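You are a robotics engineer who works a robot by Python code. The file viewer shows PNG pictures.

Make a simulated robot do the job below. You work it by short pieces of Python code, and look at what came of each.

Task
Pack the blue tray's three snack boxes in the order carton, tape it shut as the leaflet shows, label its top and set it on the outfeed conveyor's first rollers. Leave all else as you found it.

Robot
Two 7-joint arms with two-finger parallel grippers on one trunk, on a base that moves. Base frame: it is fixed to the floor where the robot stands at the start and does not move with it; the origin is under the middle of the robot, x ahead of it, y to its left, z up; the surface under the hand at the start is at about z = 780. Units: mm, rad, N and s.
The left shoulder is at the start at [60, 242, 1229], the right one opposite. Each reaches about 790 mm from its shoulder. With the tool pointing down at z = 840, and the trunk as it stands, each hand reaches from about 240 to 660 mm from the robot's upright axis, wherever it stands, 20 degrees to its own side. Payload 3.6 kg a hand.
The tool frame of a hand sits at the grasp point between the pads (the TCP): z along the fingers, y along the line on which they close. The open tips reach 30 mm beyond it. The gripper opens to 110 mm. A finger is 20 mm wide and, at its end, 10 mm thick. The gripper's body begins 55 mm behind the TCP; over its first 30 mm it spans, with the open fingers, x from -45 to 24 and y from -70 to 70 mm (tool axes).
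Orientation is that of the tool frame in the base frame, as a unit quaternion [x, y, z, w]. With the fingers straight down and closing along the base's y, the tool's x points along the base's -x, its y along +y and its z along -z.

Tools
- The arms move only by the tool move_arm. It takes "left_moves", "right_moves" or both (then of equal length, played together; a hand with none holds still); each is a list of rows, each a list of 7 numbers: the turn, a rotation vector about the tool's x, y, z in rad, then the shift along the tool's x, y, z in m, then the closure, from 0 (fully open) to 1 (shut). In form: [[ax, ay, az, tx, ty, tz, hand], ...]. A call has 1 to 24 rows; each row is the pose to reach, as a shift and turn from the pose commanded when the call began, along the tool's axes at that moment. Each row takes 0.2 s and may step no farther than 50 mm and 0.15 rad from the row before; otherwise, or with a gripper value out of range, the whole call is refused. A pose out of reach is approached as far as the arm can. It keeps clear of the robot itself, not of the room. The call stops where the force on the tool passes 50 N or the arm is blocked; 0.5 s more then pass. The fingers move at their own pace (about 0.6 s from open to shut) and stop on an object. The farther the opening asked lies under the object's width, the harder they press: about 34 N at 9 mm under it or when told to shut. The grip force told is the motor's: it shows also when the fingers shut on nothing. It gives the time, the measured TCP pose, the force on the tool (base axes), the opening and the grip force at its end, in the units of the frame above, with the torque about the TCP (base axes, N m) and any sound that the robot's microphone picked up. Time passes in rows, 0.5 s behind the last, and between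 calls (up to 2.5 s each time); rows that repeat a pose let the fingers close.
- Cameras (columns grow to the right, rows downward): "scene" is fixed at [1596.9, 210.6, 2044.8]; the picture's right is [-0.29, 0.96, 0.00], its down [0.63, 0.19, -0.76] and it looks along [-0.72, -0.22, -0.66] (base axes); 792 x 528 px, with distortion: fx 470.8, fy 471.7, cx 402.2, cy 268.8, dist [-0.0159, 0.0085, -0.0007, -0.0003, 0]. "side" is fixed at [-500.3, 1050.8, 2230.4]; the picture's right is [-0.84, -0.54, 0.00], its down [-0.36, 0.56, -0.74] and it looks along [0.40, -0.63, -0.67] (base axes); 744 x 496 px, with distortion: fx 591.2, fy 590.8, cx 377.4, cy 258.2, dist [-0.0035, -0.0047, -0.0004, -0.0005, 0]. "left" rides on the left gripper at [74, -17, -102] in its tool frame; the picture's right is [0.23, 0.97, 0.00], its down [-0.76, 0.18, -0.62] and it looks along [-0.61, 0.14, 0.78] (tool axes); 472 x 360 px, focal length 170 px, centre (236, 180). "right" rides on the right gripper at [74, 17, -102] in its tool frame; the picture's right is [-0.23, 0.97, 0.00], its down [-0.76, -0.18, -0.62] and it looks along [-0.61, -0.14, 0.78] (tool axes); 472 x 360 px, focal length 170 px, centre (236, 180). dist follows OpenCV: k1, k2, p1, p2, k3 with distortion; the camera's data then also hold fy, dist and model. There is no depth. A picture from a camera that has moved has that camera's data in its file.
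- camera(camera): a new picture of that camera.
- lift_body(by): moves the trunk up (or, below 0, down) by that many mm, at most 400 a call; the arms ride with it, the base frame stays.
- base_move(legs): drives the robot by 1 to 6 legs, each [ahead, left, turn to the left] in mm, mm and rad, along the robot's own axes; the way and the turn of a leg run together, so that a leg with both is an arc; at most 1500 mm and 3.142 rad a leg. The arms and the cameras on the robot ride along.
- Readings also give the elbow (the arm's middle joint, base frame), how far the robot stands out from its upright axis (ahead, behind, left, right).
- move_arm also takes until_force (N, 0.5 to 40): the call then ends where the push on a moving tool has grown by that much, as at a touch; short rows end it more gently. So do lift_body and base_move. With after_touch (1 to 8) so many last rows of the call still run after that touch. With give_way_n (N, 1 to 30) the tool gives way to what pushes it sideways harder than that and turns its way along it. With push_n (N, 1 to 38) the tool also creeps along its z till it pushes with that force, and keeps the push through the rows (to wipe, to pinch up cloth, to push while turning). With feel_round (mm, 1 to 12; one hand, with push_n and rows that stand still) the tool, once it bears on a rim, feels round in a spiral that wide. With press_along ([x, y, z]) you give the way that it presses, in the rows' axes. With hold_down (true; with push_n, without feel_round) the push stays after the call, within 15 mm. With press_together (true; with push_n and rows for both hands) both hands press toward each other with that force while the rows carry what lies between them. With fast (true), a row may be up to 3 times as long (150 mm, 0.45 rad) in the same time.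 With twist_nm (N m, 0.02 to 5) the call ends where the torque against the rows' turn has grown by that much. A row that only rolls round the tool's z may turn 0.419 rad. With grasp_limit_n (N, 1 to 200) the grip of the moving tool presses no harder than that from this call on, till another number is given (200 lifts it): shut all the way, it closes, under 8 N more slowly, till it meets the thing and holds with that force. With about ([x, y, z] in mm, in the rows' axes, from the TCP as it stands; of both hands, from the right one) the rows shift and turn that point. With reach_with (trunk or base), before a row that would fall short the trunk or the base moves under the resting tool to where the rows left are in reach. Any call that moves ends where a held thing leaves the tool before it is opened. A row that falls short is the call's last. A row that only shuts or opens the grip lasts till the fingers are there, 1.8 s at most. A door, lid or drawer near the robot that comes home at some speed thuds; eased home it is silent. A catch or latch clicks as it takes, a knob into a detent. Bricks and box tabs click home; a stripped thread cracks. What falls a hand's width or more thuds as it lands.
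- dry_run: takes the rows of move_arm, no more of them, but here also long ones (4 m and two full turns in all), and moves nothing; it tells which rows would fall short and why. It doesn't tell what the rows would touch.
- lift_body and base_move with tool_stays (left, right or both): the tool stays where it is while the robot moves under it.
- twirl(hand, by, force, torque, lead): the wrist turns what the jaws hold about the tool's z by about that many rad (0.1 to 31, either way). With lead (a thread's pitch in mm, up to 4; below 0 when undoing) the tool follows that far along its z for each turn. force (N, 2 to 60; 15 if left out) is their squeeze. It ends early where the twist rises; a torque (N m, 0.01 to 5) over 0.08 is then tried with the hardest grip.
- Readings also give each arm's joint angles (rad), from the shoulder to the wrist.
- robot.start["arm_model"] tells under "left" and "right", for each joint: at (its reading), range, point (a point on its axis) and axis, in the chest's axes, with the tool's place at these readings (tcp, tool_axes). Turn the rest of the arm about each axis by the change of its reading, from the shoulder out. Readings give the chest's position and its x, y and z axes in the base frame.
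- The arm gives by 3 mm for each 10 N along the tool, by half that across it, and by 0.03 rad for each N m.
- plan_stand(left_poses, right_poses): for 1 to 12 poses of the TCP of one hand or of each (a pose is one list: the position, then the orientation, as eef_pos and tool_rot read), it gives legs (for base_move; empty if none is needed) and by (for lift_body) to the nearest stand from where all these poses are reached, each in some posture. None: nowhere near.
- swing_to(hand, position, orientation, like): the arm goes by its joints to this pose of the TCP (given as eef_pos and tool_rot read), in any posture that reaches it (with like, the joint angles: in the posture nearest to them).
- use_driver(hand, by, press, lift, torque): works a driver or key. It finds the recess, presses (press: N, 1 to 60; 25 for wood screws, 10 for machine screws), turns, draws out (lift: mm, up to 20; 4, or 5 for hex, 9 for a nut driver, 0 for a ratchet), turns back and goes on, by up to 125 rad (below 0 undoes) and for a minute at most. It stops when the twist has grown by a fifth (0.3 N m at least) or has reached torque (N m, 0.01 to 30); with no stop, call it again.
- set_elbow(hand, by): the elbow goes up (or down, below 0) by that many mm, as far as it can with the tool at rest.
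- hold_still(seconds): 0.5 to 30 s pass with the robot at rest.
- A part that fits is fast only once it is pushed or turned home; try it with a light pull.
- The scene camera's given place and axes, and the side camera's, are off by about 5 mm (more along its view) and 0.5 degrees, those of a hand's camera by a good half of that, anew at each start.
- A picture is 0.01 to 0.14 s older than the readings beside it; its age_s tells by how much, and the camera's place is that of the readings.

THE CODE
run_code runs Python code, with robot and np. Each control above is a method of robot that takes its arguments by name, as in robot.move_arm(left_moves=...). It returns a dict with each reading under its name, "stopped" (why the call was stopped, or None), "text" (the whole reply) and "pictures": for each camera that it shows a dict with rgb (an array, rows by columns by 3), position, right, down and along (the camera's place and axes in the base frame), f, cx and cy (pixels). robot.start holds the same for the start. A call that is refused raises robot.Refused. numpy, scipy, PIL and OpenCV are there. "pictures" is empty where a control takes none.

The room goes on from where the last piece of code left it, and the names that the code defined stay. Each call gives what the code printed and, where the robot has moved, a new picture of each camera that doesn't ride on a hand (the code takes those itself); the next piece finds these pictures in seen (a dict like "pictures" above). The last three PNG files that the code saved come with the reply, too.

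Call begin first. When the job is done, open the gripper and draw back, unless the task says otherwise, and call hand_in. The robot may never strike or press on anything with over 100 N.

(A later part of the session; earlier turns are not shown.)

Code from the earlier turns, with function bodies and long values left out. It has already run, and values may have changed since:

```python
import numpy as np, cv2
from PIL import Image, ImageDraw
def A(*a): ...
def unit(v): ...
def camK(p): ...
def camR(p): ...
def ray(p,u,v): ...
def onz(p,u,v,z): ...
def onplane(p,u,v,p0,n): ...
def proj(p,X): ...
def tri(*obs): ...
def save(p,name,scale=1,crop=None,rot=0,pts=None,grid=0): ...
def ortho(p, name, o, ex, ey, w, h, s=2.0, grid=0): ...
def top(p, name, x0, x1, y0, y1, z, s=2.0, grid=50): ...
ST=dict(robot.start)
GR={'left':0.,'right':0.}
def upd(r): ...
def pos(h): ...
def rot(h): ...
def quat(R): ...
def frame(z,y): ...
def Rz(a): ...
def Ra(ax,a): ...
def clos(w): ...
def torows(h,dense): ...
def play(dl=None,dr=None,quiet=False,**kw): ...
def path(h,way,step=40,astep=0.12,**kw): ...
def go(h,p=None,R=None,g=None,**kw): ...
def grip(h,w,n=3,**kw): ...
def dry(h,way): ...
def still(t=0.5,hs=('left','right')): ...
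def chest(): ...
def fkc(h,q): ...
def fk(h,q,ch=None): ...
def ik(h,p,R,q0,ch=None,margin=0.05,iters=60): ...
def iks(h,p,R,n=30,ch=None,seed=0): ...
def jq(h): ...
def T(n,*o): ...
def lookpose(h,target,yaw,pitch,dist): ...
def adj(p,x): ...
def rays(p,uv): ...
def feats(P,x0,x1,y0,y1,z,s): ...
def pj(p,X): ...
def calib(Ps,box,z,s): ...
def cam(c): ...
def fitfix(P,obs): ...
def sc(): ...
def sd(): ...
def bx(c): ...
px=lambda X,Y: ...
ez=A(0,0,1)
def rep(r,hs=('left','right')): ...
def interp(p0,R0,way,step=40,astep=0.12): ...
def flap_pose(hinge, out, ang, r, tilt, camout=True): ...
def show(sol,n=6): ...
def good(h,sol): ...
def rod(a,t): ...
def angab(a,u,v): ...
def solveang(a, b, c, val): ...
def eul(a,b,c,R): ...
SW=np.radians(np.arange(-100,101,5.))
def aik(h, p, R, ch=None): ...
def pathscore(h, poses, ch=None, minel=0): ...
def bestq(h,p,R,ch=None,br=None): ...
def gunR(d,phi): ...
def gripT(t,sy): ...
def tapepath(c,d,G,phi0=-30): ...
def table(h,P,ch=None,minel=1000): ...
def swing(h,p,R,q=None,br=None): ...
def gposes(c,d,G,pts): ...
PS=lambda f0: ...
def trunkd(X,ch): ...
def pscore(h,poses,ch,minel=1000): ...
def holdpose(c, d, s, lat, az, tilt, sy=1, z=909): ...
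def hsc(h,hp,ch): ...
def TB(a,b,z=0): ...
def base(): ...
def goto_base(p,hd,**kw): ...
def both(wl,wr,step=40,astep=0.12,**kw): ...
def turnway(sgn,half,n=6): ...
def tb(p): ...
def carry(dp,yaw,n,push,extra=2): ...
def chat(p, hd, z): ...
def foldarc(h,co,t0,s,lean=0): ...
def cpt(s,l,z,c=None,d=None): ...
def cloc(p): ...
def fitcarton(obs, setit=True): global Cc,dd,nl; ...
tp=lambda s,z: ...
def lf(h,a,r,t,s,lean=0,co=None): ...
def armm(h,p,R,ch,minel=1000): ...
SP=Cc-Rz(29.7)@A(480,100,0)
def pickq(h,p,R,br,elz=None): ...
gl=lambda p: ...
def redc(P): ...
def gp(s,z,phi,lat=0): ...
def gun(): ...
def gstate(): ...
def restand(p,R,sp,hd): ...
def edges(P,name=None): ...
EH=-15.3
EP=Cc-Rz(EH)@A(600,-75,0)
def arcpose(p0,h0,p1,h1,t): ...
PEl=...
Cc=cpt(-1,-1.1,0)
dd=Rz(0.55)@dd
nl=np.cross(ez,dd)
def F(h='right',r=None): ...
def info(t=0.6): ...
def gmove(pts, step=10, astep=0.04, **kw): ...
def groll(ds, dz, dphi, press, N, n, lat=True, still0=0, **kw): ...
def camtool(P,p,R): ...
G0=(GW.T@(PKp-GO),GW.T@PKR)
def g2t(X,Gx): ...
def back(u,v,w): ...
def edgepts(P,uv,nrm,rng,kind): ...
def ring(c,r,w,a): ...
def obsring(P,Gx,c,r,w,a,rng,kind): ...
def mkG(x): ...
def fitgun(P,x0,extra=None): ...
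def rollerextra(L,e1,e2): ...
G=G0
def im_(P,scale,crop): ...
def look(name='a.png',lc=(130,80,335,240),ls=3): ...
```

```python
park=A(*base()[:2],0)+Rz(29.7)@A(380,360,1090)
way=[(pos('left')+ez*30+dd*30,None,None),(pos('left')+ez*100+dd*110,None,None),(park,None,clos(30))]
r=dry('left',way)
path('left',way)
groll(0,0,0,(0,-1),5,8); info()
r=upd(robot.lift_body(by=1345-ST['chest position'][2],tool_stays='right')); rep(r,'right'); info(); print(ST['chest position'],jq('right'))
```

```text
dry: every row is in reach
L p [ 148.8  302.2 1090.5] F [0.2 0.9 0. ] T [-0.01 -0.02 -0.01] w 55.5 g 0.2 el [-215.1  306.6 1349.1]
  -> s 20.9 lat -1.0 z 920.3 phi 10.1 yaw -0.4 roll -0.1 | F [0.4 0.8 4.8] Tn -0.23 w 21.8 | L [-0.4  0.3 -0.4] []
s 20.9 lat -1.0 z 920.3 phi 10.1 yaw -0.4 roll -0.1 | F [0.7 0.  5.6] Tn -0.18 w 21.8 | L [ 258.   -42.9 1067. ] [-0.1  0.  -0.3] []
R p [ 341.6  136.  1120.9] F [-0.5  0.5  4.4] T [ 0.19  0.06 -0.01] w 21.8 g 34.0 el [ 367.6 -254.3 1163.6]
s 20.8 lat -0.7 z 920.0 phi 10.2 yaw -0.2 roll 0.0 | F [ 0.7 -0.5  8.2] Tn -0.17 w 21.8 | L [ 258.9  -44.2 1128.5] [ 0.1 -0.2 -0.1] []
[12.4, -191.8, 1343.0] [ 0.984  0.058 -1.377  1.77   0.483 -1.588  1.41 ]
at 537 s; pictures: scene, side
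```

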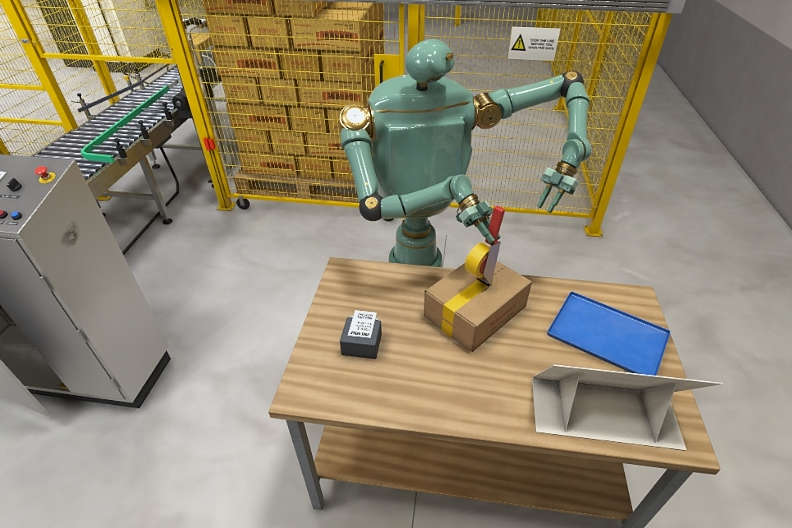

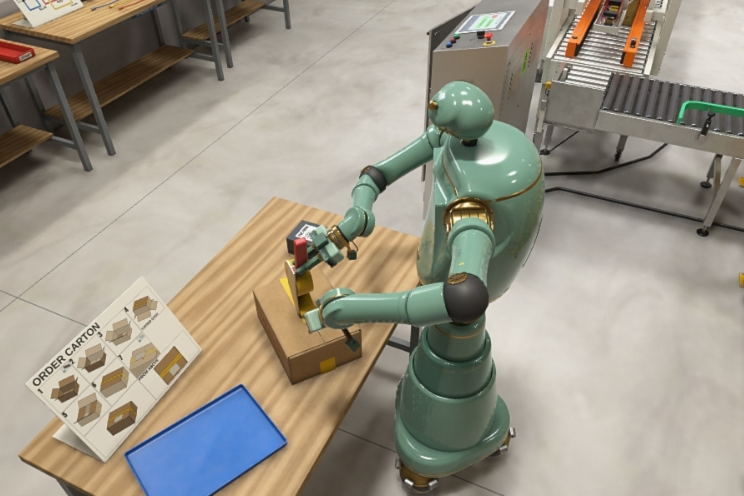

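```python
for i in range(3):
    r=path('right',[(pos('right')+ez*2,None,None)]*2,quiet=True); print([l for l in r['text'].split('\n') if 'heard' in l]); info()
    if cloc(gun()[0])[2]>923.5: break
S,L,Rr=look(lc=(100,0,400,220),ls=2)
```

```text
[]
s 19.9 lat -0.4 z 922.3 phi 10.7 yaw -0.1 roll 0.6 | F [ 0.9  0.2 -0.3] Tn -0.15 w 21.8 | L [ 258.8  -44.8 1128.5] [ 0.6 -0.2  0.2] []
[]
s 20.0 lat -0.3 z 923.5 phi 10.8 yaw -0.3 roll 0.3 | F [0.1 0.3 0.6] Tn -0.12 w 21.8 | L [ 258.7  -44.7 1128.4] [-0.1  0.8  0.4] []
at 542 s; pictures: scene, side, a.png
```

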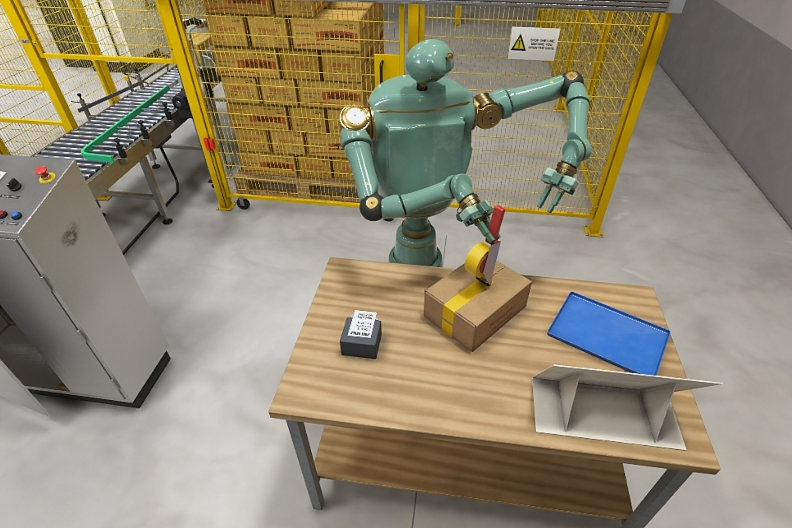

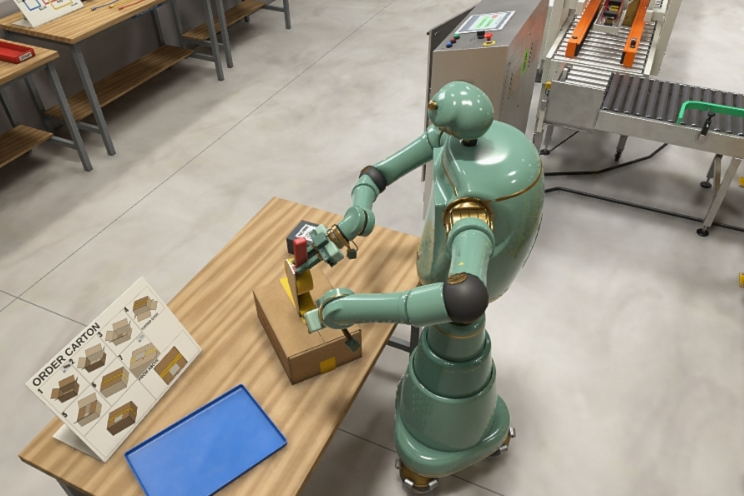

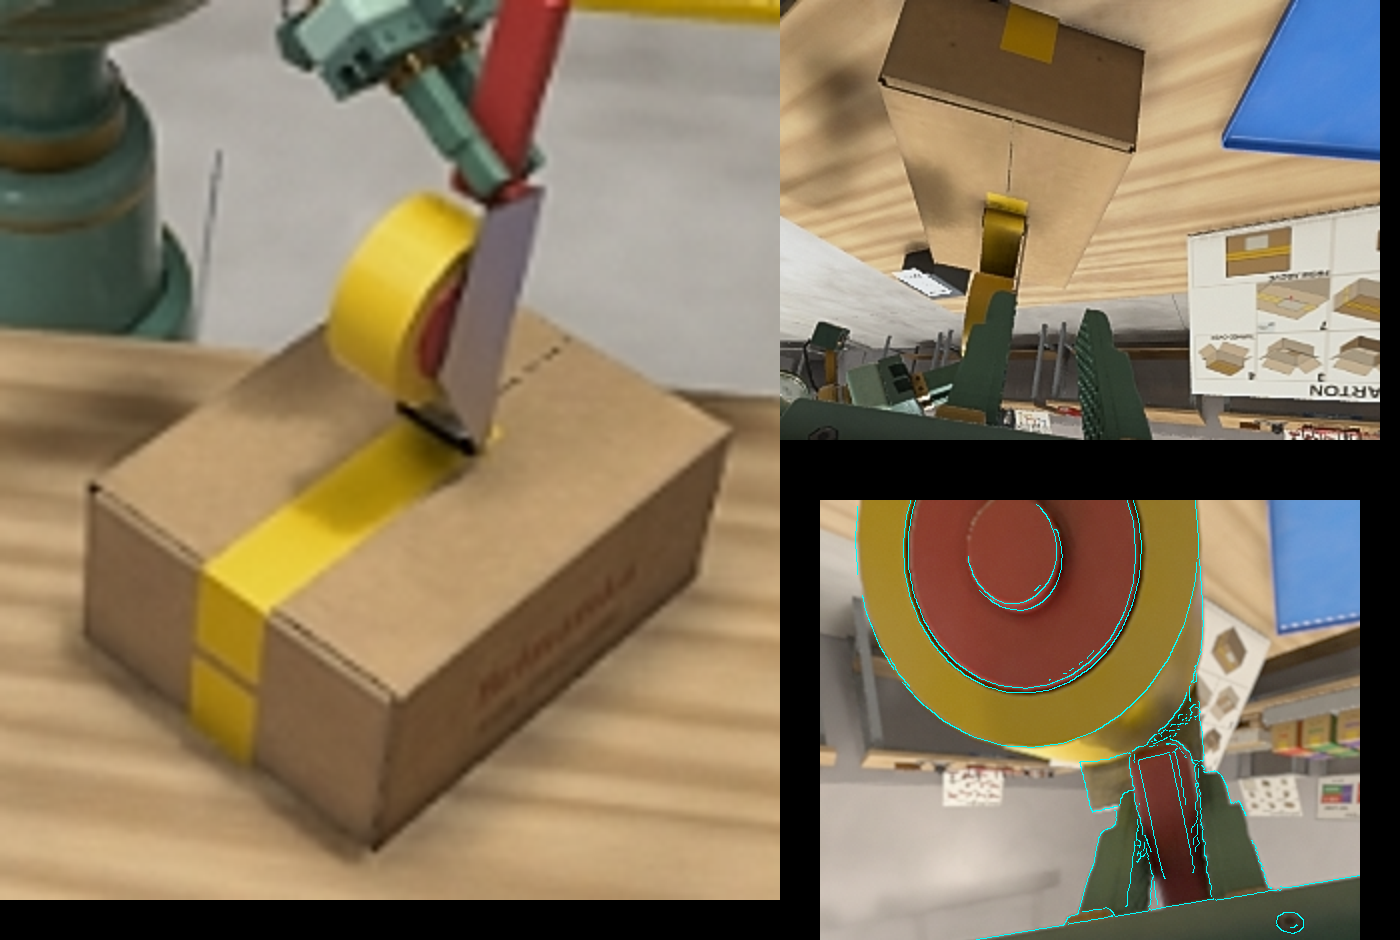

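```python
for t in np.arange(1,7)/6:
    sp,hd=arcpose(SP,29.7,EP,EH,t)
    x,y,h=base(); dh=np.radians(hd)-h; dp=Rz(-np.degrees(h))@A(sp[0]-x,sp[1]-y,0)
    V=np.array([[np.sin(dh),-(1-np.cos(dh))],[1-np.cos(dh),np.sin(dh)]])/dh; v=np.linalg.solve(V,dp[:2])
    r=upd(robot.base_move(legs=[[float(v[0]),float(v[1]),float(dh)]],tool_stays='right'))
    print(gstate(),F(),r['stopped'],[l for l in r['text'].split('\n') if 'heard' in l],jq('right'))
    l=cloc(gun()[0])
    if r['stopped'] or abs(l[1])>5 or abs(l[2]-923.5)>4: break
S,L,Rr=look(lc=(100,0,400,220),ls=2)
```

```text
s 17.7 lat 1.0 z 923.2 phi 11.0 yaw 0.1 roll 0.5 [ 0.3 -0.4  1.5] None [] [ 1.035  0.232 -1.391  1.881  0.539 -1.408  1.274]
s 17.9 lat -1.4 z 923.3 phi 11.0 yaw 0.2 roll 0.3 [0.3 0.1 0.2] None [] [ 1.08   0.417 -1.405  1.946  0.581 -1.148  1.093]
s 17.1 lat 1.7 z 923.6 phi 11.1 yaw 0.6 roll 0.5 [ 0.6 -0.8  0.9] None [] [ 1.164  0.555 -1.449  1.908  0.686 -0.85   0.85 ]
s 18.0 lat 1.9 z 922.3 phi 11.3 yaw 0.8 roll 0.5 [ 0.3 -0.7 -0.2] None [] [ 1.3    0.648 -1.578  1.829  0.881 -0.545  0.534]
s 19.2 lat 0.8 z 922.7 phi 11.5 yaw 1.0 roll 0.8 [-0.4  0.1  0.7] None ['heard: rip'] [ 1.759  0.55  -2.236  1.648  1.365  0.08   0.028]
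s 19.3 lat -0.2 z 922.1 phi 11.2 yaw 1.0 roll 0.7 [-0.5  0.5 -0.5] None [] [ 1.904  0.365 -2.578  1.431  0.833  0.55   0.473]
at 562 s; pictures: scene, side, a.png
```

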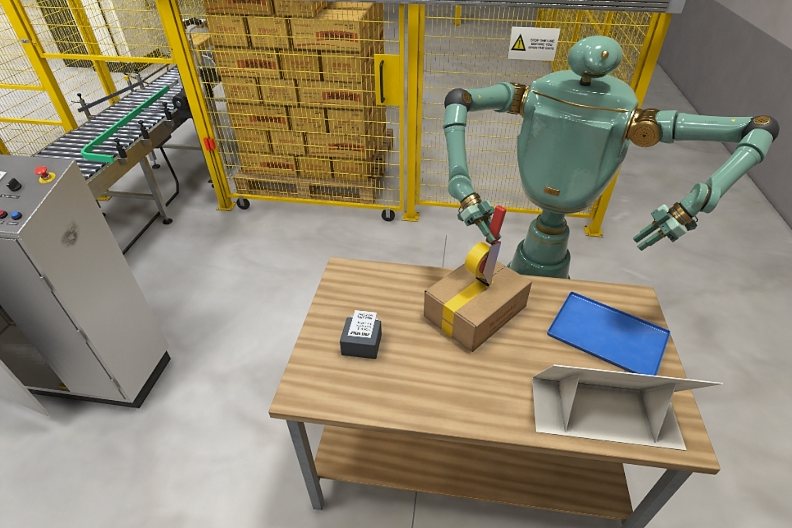

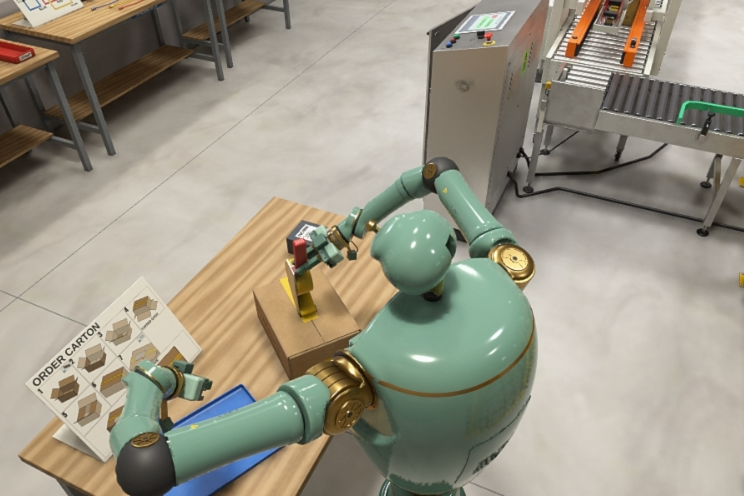

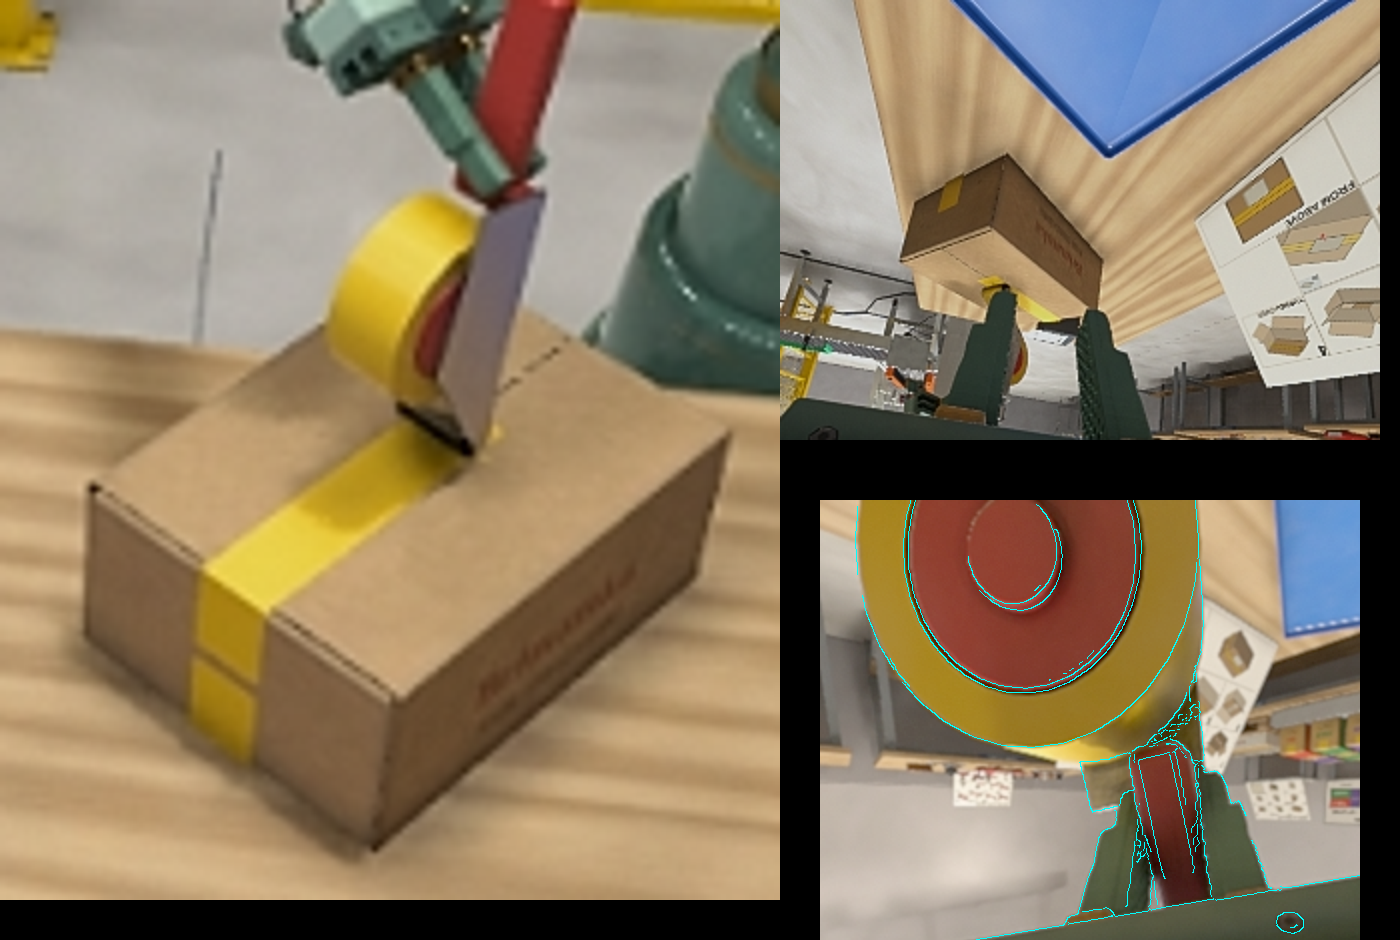

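```python
print(ST['right_elbow'],ST['chest position'])
Ew=[(*gp(*a),None) for a in PEl[1:]+[(175,845,10),(230,900,10),(230,1000,10)]]
r=dry('right',Ew)
q,m,el,W=aik('right',pos('right'),rot('right'))
for i in range(0,len(SW),2):
    if m[:,i].max()>-0.1: print(el[i].round(),q[0,i,[2,4,5,6]].round(2),q[1,i,[4,5,6]].round(2))
ch=chat(EP,EH,1405); print(pscore('right',gposes(Cc,dd,G,PEl),ch)); print(table('right',gposes(Cc,dd,G,PEl),ch))
```

```text
[34.3, -56.4, 1413.1] [-176.6, 353.6, 1349.5]
dry: every row is in reach
[ -12.  103. 1116.] [ 0.13  1.4  -1.94 -0.64] [-3.    1.94  1.24]
[ -20.   74. 1113.] [-0.01  1.46 -1.81 -0.62] [-2.81  1.81  1.38]
[ -27.   44. 1114.] [-0.14  1.53 -1.68 -0.61] [-2.64  1.68  1.51]
[ -31.   15. 1121.] [-0.28  1.59 -1.55 -0.61] [-2.46  1.55  1.62]
[ -35.  -13. 1132.] [-0.43  1.65 -1.41 -0.62] [-2.3   1.41  1.72]
[ -36.  -38. 1148.] [-0.58  1.71 -1.27 -0.63] [-2.13  1.27  1.8 ]
[ -36.  -61. 1168.] [-0.75  1.78 -1.13 -0.66] [-1.97  1.13  1.87]
[ -33.  -80. 1192.] [-0.93  1.87 -0.98 -0.7 ] [-1.8   0.98  1.92]
[ -30.  -95. 1218.] [-1.12  1.97 -0.84 -0.76] [-1.62  0.84  1.94]
[ -24. -105. 1245.] [-1.33  2.1  -0.71 -0.84] [-1.41  0.71  1.93]
[ -17. -110. 1274.] [-1.55  2.27 -0.59 -0.97] [-1.17  0.59  1.87]
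[  -9. -110. 1303.] [-1.76  2.53 -0.48 -1.17] [-0.86  0.48  1.73]
[   0. -105. 1332.] [-1.97  2.89 -0.41 -1.46] [-0.46  0.41  1.48]
[  10.  -95. 1359.] [-2.17 -2.94 -0.39 -1.81] [0.   0.39 1.13]
[  20.  -81. 1383.] [-2.35 -2.5  -0.43 -2.13] [0.42 0.43 0.8 ]
[  31.  -62. 1404.] [-2.52 -2.14 -0.52 -2.33] [0.74 0.52 0.55]
[0.386 0.237]
 [ 0.9  1.0] [ 1.0  1.0] [ 0.7  0.7] [ 0.5  0.5] [ 0.4  0.4] [ 0.4  0.4] [ 0.5  0.5] [ 0.7  0.7] [ 0.6  0.6] [ 0.6  0.5]
at 564 s; pictures: scene, side
```

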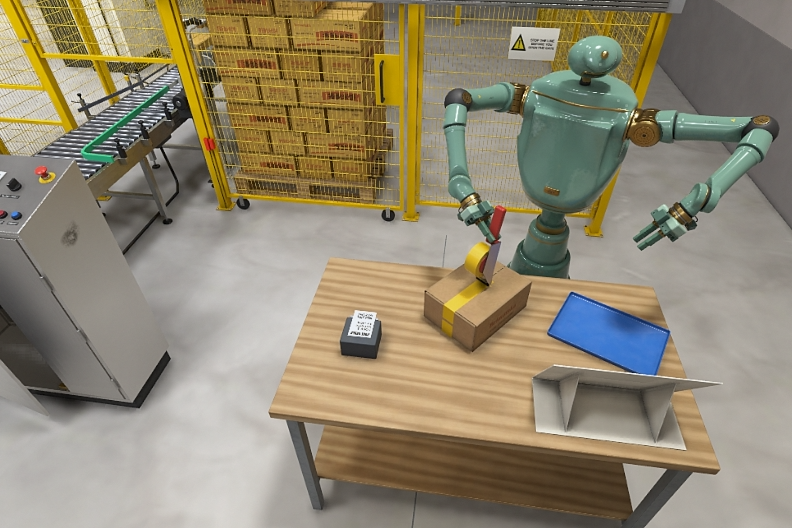

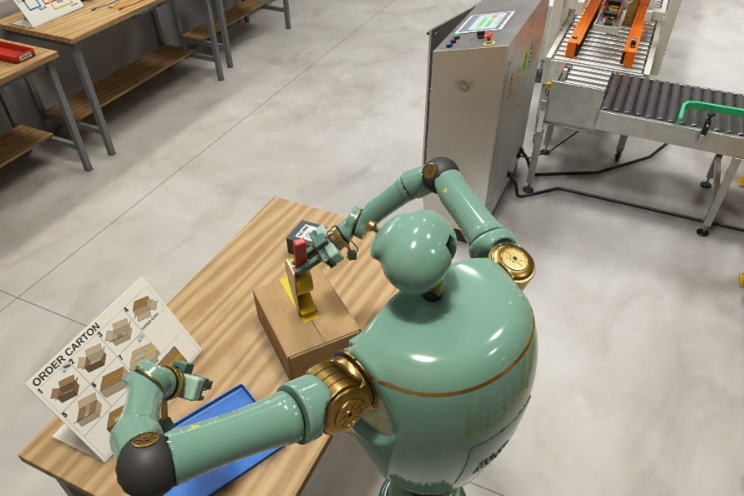

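```python
r=upd(robot.lift_body(by=1400-ST['chest position'][2],tool_stays='right')); info(); print(jq('right'))
r=dry('right',Ew)
hp=holdpose(Cc,dd,105,-86,-45,30,-1,z=915)
way=[(hp[0]+ez*100-nl*60+dd*40,hp[1],clos(36)),(hp[0]+ez*25,hp[1],None)]
r=dry('left',way+[(hp[0],hp[1],None)])
if 'every row' in r['text']:
    path('left',way)
    go('left',hp[0]-ez*8,hp[1],step=3,until_force=4)
    dn=[float(x) for x in rot('left').T@-ez]
    r=upd(robot.move_arm(left_moves=[[0,0,0,0,0,0,GR['left']]]*8,push_n=22,press_along=dn,hold_down=True)); info()
    S,L,Rr=look(lc=(0,0,400,300),ls=1.55); save(L,'b.png',2.5,grid=20)
```

```text
s 20.1 lat 0.2 z 922.0 phi 11.4 yaw 1.2 roll 0.8 | F [-0.4  0.3  1.1] Tn -0.13 w 21.8 | L [ 305.9 -354.2 1179.3] [-0.4 -0.  -0.3] []
[ 1.726  0.346 -2.536  1.299  0.798  0.572  0.428]
dry: every row is in reach
dry: every row is in reach
L p [314.  269.1 967.7] F [-0.4  0.3  0.5] T [-0.01  0.02  0.01] w 35.9 g 0.1 el [ 123.6  595.3 1181.9]
L p [315.4 269.5 941.6] F [-0.3  0.3  0.4] T [0.   0.03 0.02] w 35.9 g 0.1 el [ 120.6  583.8 1173.4]
  > stopped in row 11 (left hand): the force on the tool changed by as much as was asked; the commanded pose now lies on the row's line, as far along as the tool got
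s 21.5 lat 0.7 z 922.8 phi 11.5 yaw 1.0 roll 0.8 | F [ 0.4 -1.3 -0.1] Tn -0.18 w 21.8 | L [104.3 -87.8 914.9] [ 1.6 -2.  21.8] []
at 578 s; pictures: scene, side, a.png, b.png
```

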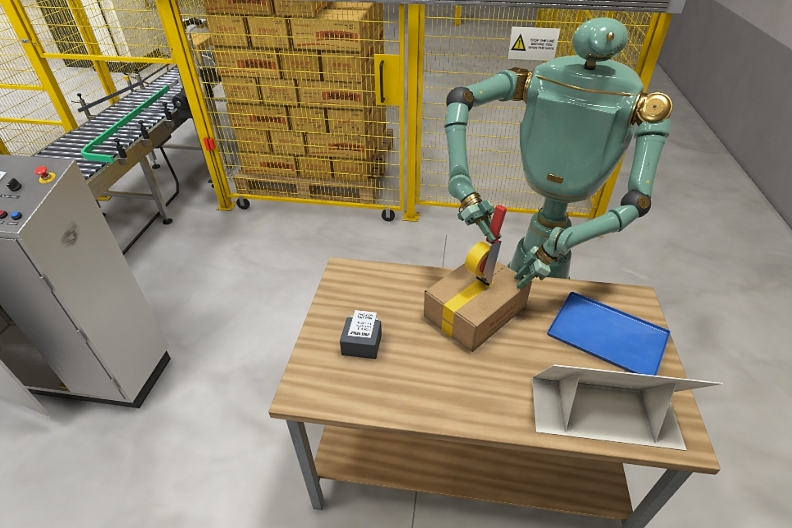

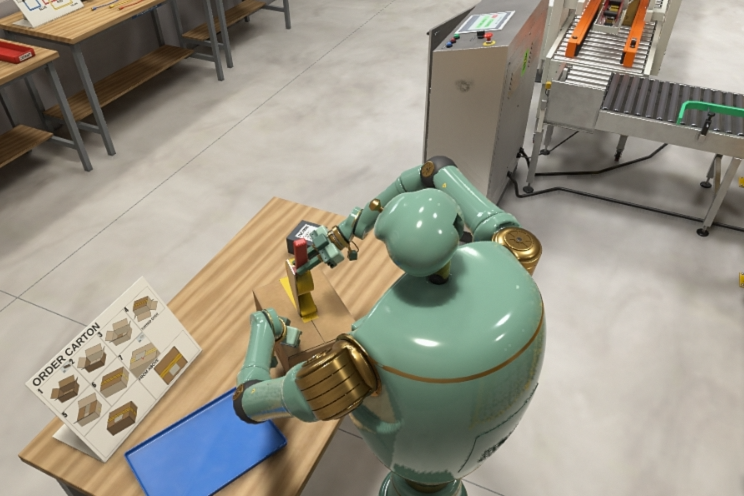

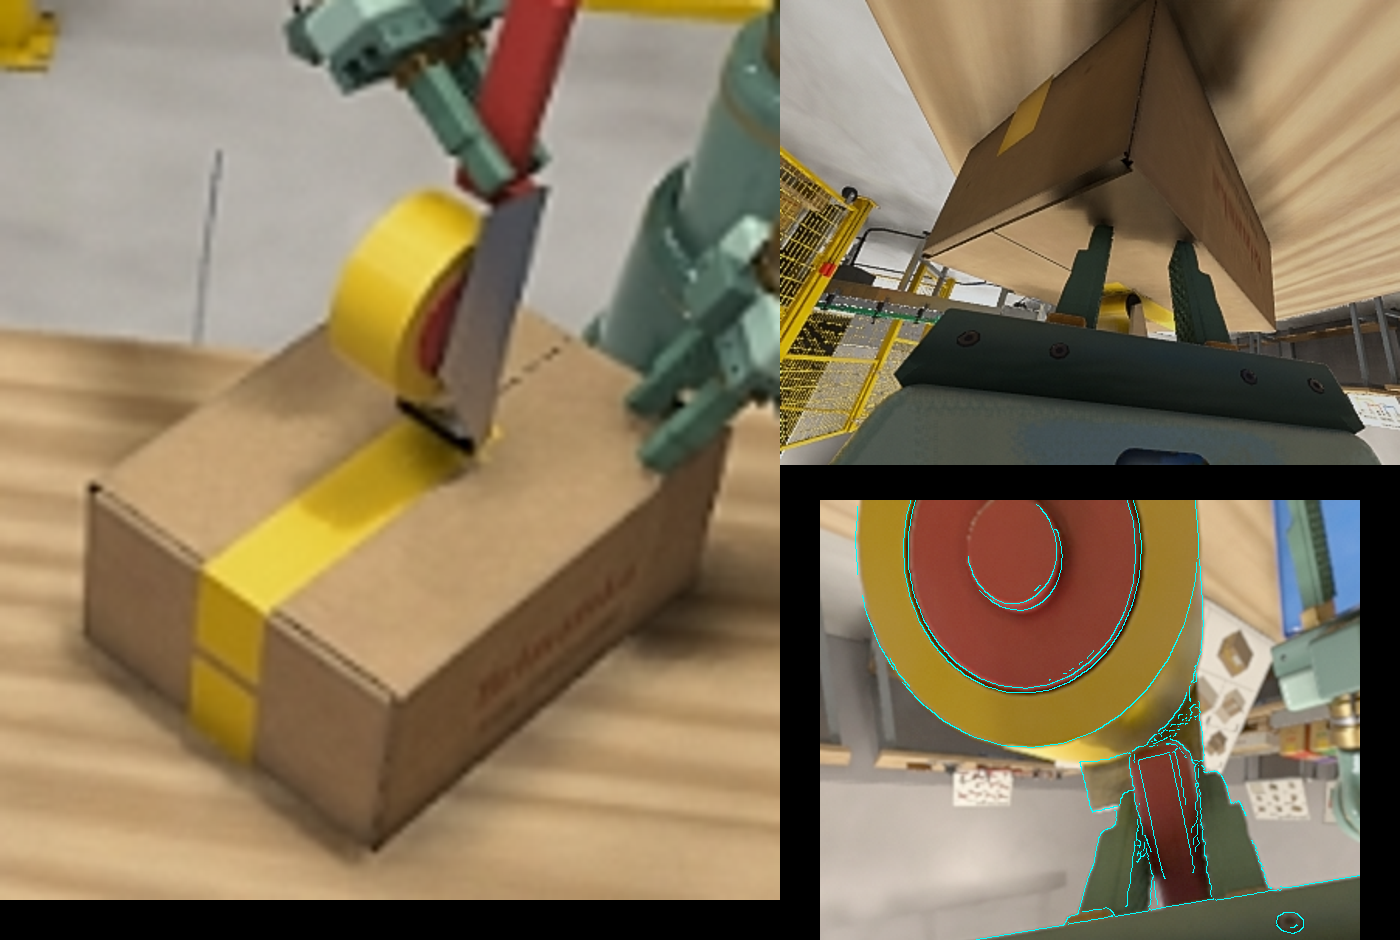

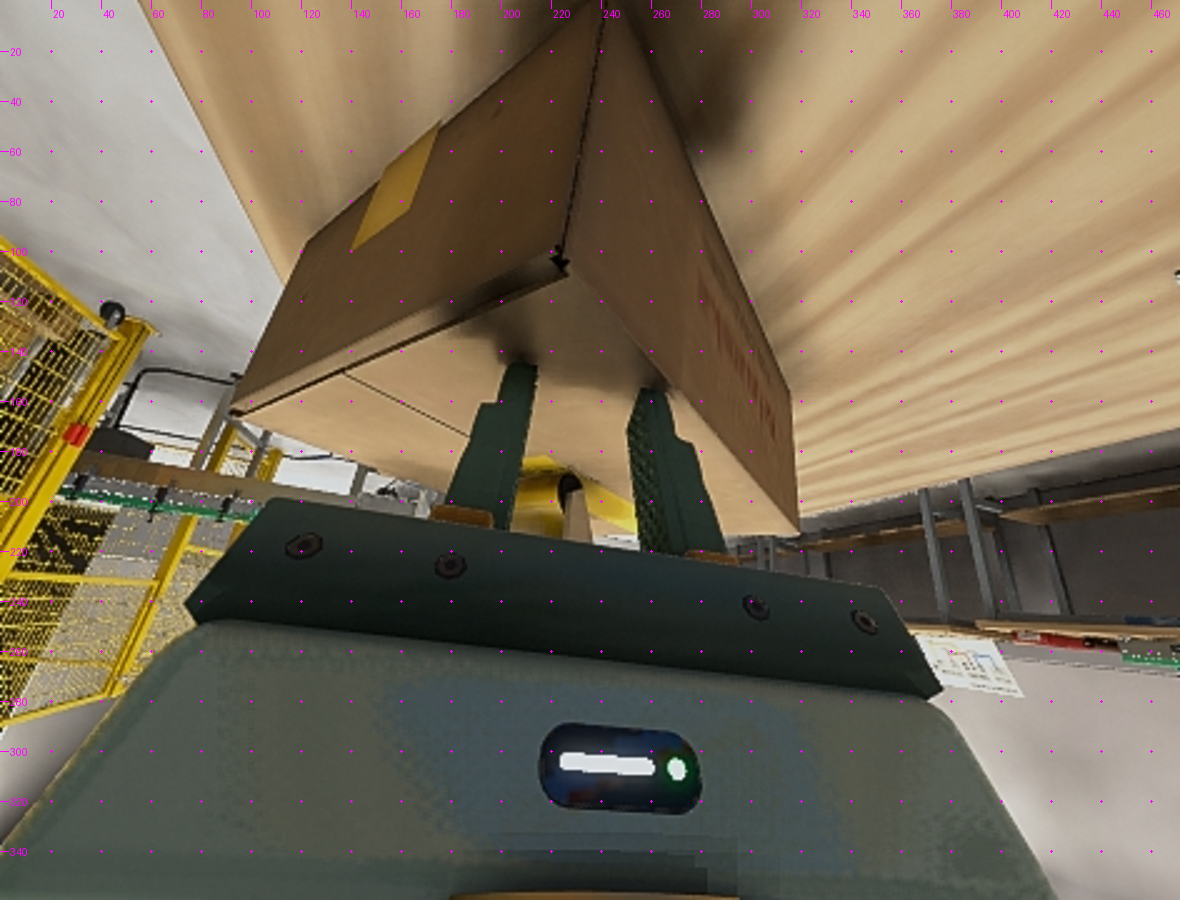

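```python
print('seam',cloc(onz(L,137,147.5,910)),cloc(onz(L,186,174,910)))
gmove([(18,922.5,11)],step=1.5)
groll(0,0,0,(0,-1),6,8)
for s1,ph1,N in ((55,22,6),(90,33,6),(120,44,5),(146,54,5)):
    o,R=gun(); l=cloc(o); ph=np.degrees(np.arctan2(-R[:,0]@dd,-R[2,0]))
    r=groll(s1-l[0],0,ph1-ph,(0,-1),N,18)
    if r['stopped'] or r['right_grip_width']>22.6 or 'reach' in r['text']: break
info(); print(jq('right'))
S,L,Rr=look(lc=(60,40,280,220),ls=2.7)
```

```text
seam [156.249 -11.878 910.   ] [ 92.347  -6.528 910.   ]
R p [ 341.5  133.2 1123.2] F [ 0.7  0.  -4.9] T [0.07 0.14 0.02] w 21.8 g 33.7 el [  38.4  -49.  1407.9]
  -> s 15.6 lat -0.7 z 921.1 phi 11.4 yaw 0.2 roll 0.2 | F [-0.1  0.3  5.6] Tn -0.07 w 21.8 | L [ 3.  -2.1 22.2] []
  -> s 55.1 lat -0.8 z 921.9 phi 21.9 yaw -0.0 roll -0.2 | F [-0.2 -0.2  6.5] Tn 0.15 w 21.8 | L [ 1.6 -2.3 21.8] ['heard: rip, rip']
  -> s 87.9 lat -0.5 z 921.6 phi 33.4 yaw -0.2 roll -0.1 | F [-0.7 -0.   6.2] Tn 0.22 w 21.8 | L [ 1.2 -1.9 21.8] ['heard: rip']
  -> s 122.2 lat -0.3 z 923.7 phi 43.8 yaw 0.1 roll -0.0 | F [0.4 0.3 3.9] Tn 0.12 w 21.8 | L [ 1.5 -1.7 21.7] ['heard: rip']
  -> s 147.4 lat -0.1 z 923.6 phi 53.8 yaw -0.1 roll -0.1 | F [-0.  -1.2  3.1] Tn 0.03 w 21.8 | L [ 2.4 -1.8 21.8] []
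s 147.3 lat 0.0 z 923.5 phi 53.8 yaw -0.1 roll -0.1 | F [0.6 0.3 3.8] Tn 0.10 w 21.8 | L [104.1 -87.8 914.9] [ 1.8 -1.  22.5] []
[ 0.265  0.682 -1.21   2.11  -0.309 -0.513  0.086]
at 600 s; pictures: scene, side, a.png
```

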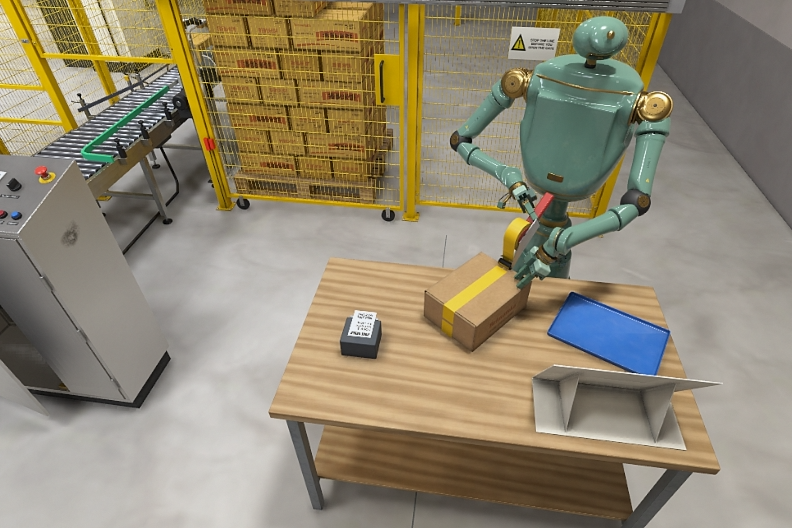

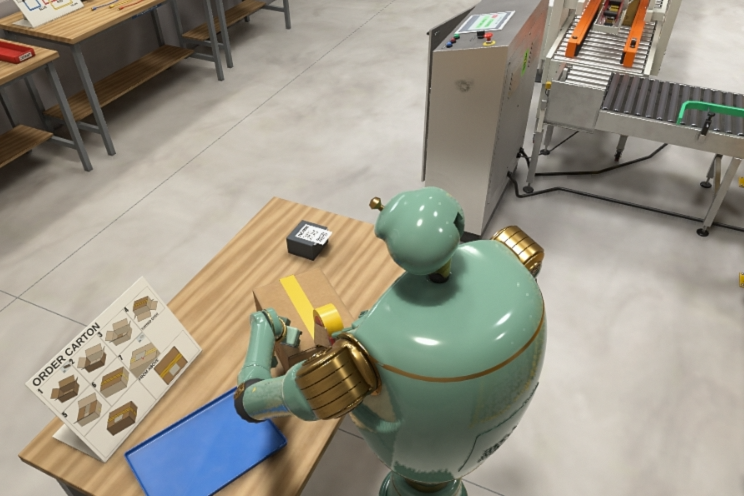

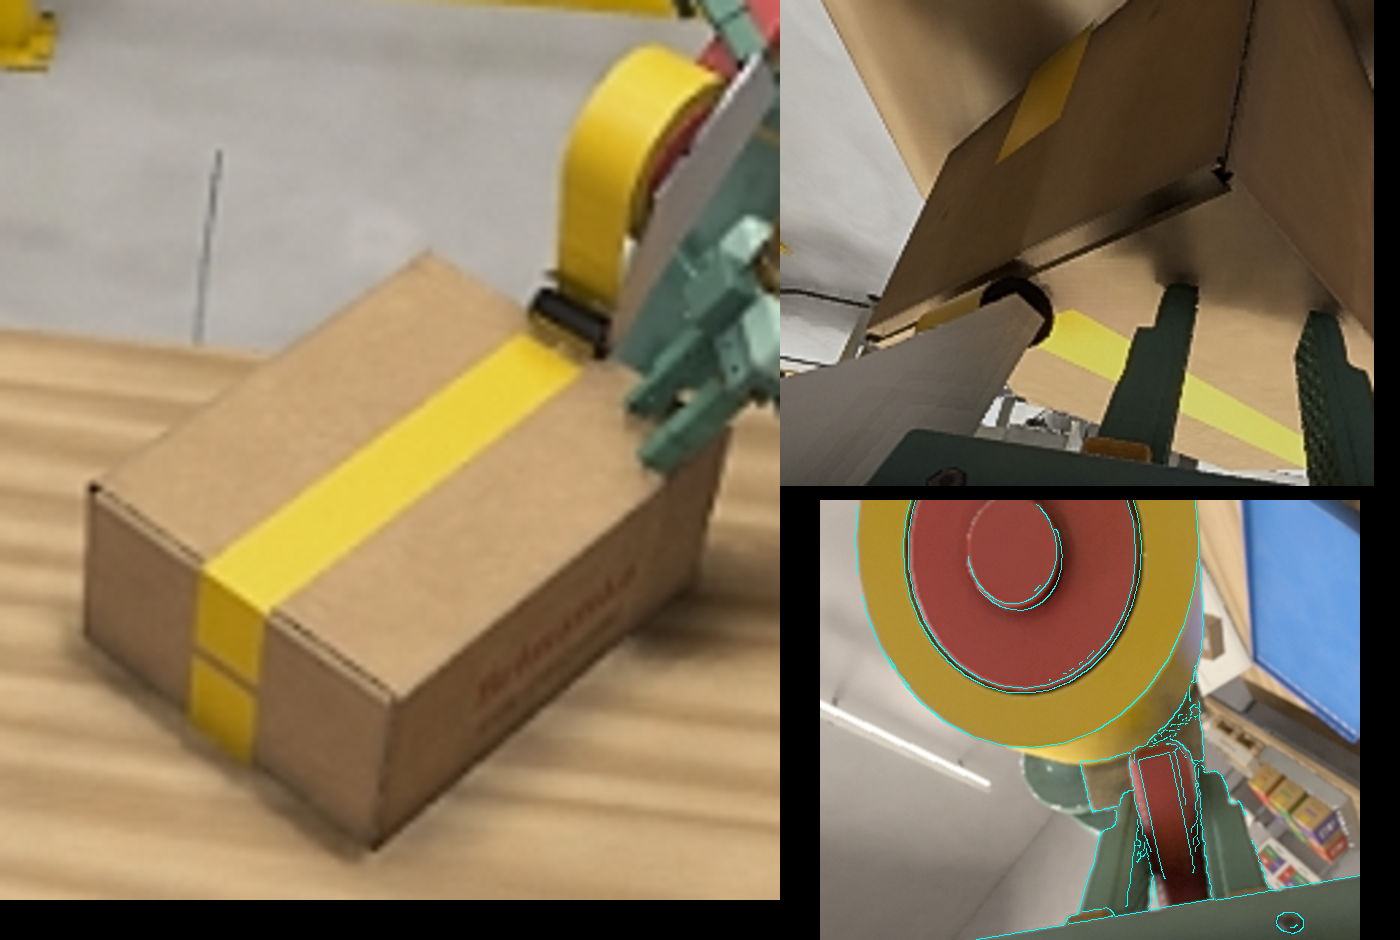

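```python
save(S,'a.png',16,(480,235,530,285),grid=10); save(L,'b.png',10,(100,120,210,200),grid=10)
print(cloc(onz(S,497.5,265.5,910)),cloc(onz(S,506.8,271.5,910)),cloc(onz(L,167,155,910)))
```

```text
[133.657  18.234 910.   ] [131.408 -25.619 910.   ] [134.357 -27.324 910.   ]
at 600 s; pictures: a.png, b.png
```

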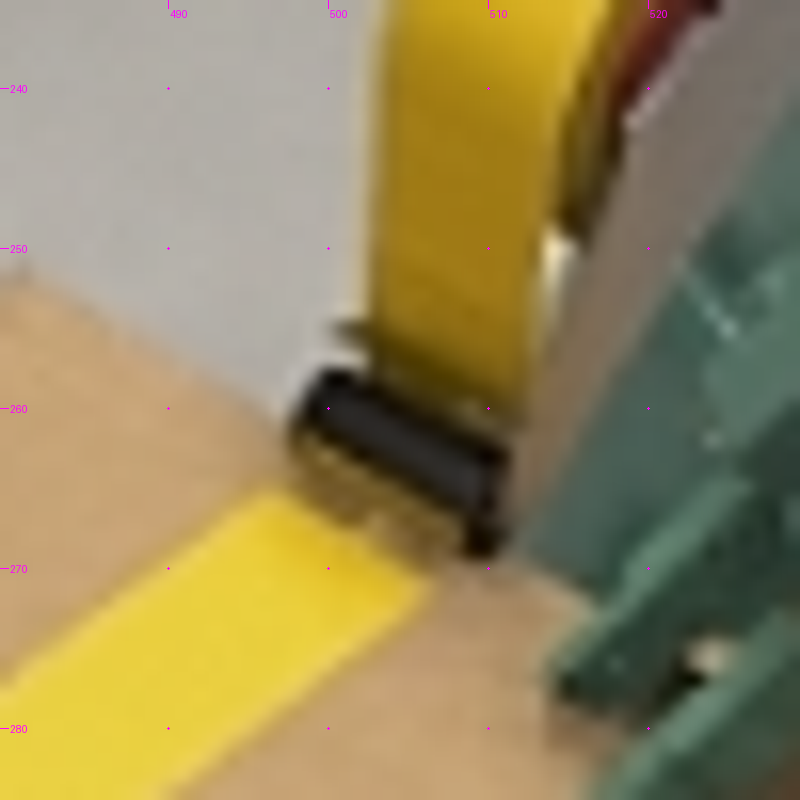

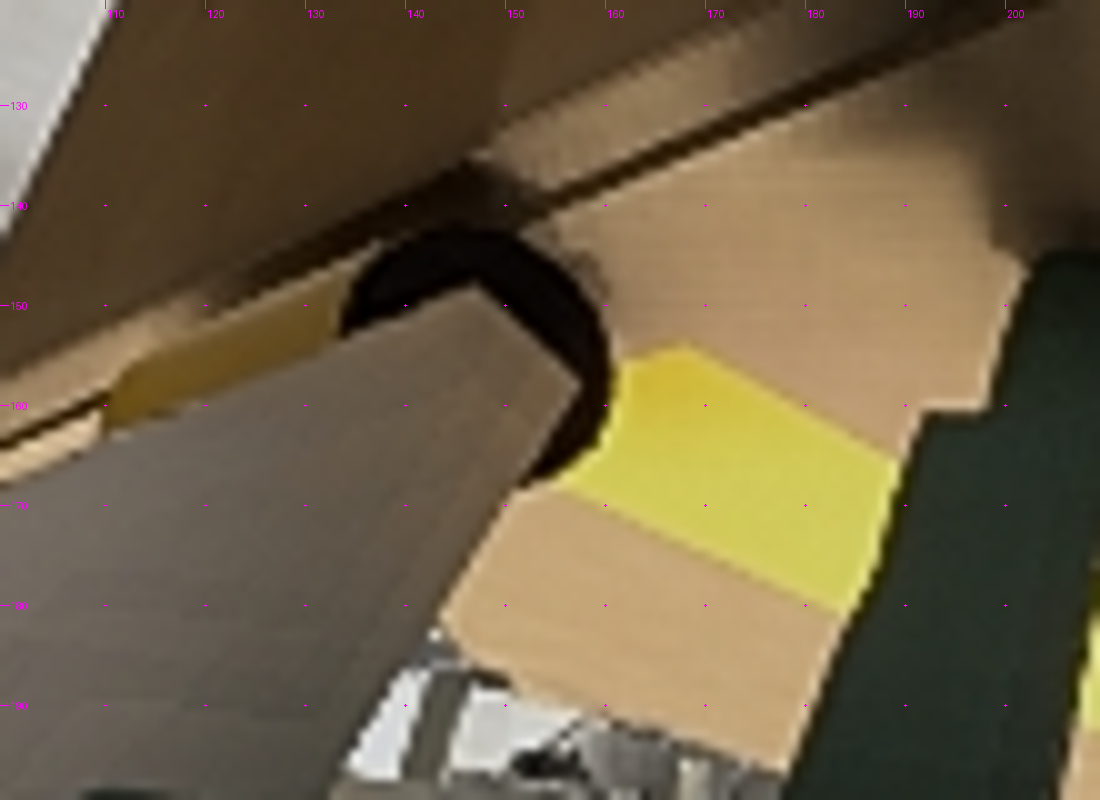

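```python
groll(-17,0,-2,(0,-1),5,10)
groll(0,0,0,(0,-1),7.5,8)
groll(21,0,2,(0,-1),7.5,14); info()
S,L,Rr=look(lc=(60,40,280,220),ls=2.7); save(L,'b.png',10,(100,120,210,200),grid=10)
```

```text
-> s 128.8 lat -0.6 z 923.5 phi 52.7 yaw -0.2 roll -0.0 | F [ 1.  -0.6  7.3] Tn 0.58 w 21.8 | L [ 0.9 -0.8 21.2] ['heard: rip']
  -> s 127.4 lat -0.0 z 923.0 phi 53.0 yaw 0.2 roll -0.2 | F [ 0.7 -1.   6.9] Tn 0.62 w 21.8 | L [ 0.  -0.9 21.5] []
  -> s 147.5 lat 1.0 z 922.6 phi 54.9 yaw 0.0 roll 0.4 | F [-1.4 -0.6  6.9] Tn 0.72 w 21.8 | L [ 0.4 -1.1 21.5] []
s 147.5 lat 0.9 z 922.7 phi 54.9 yaw 0.0 roll 0.4 | F [0.2 0.1 6.7] Tn 0.72 w 21.8 | L [104.1 -87.8 914.8] [ 1.8 -1.5 21.2] []
at 611 s; pictures: scene, side, a.png, b.png
```

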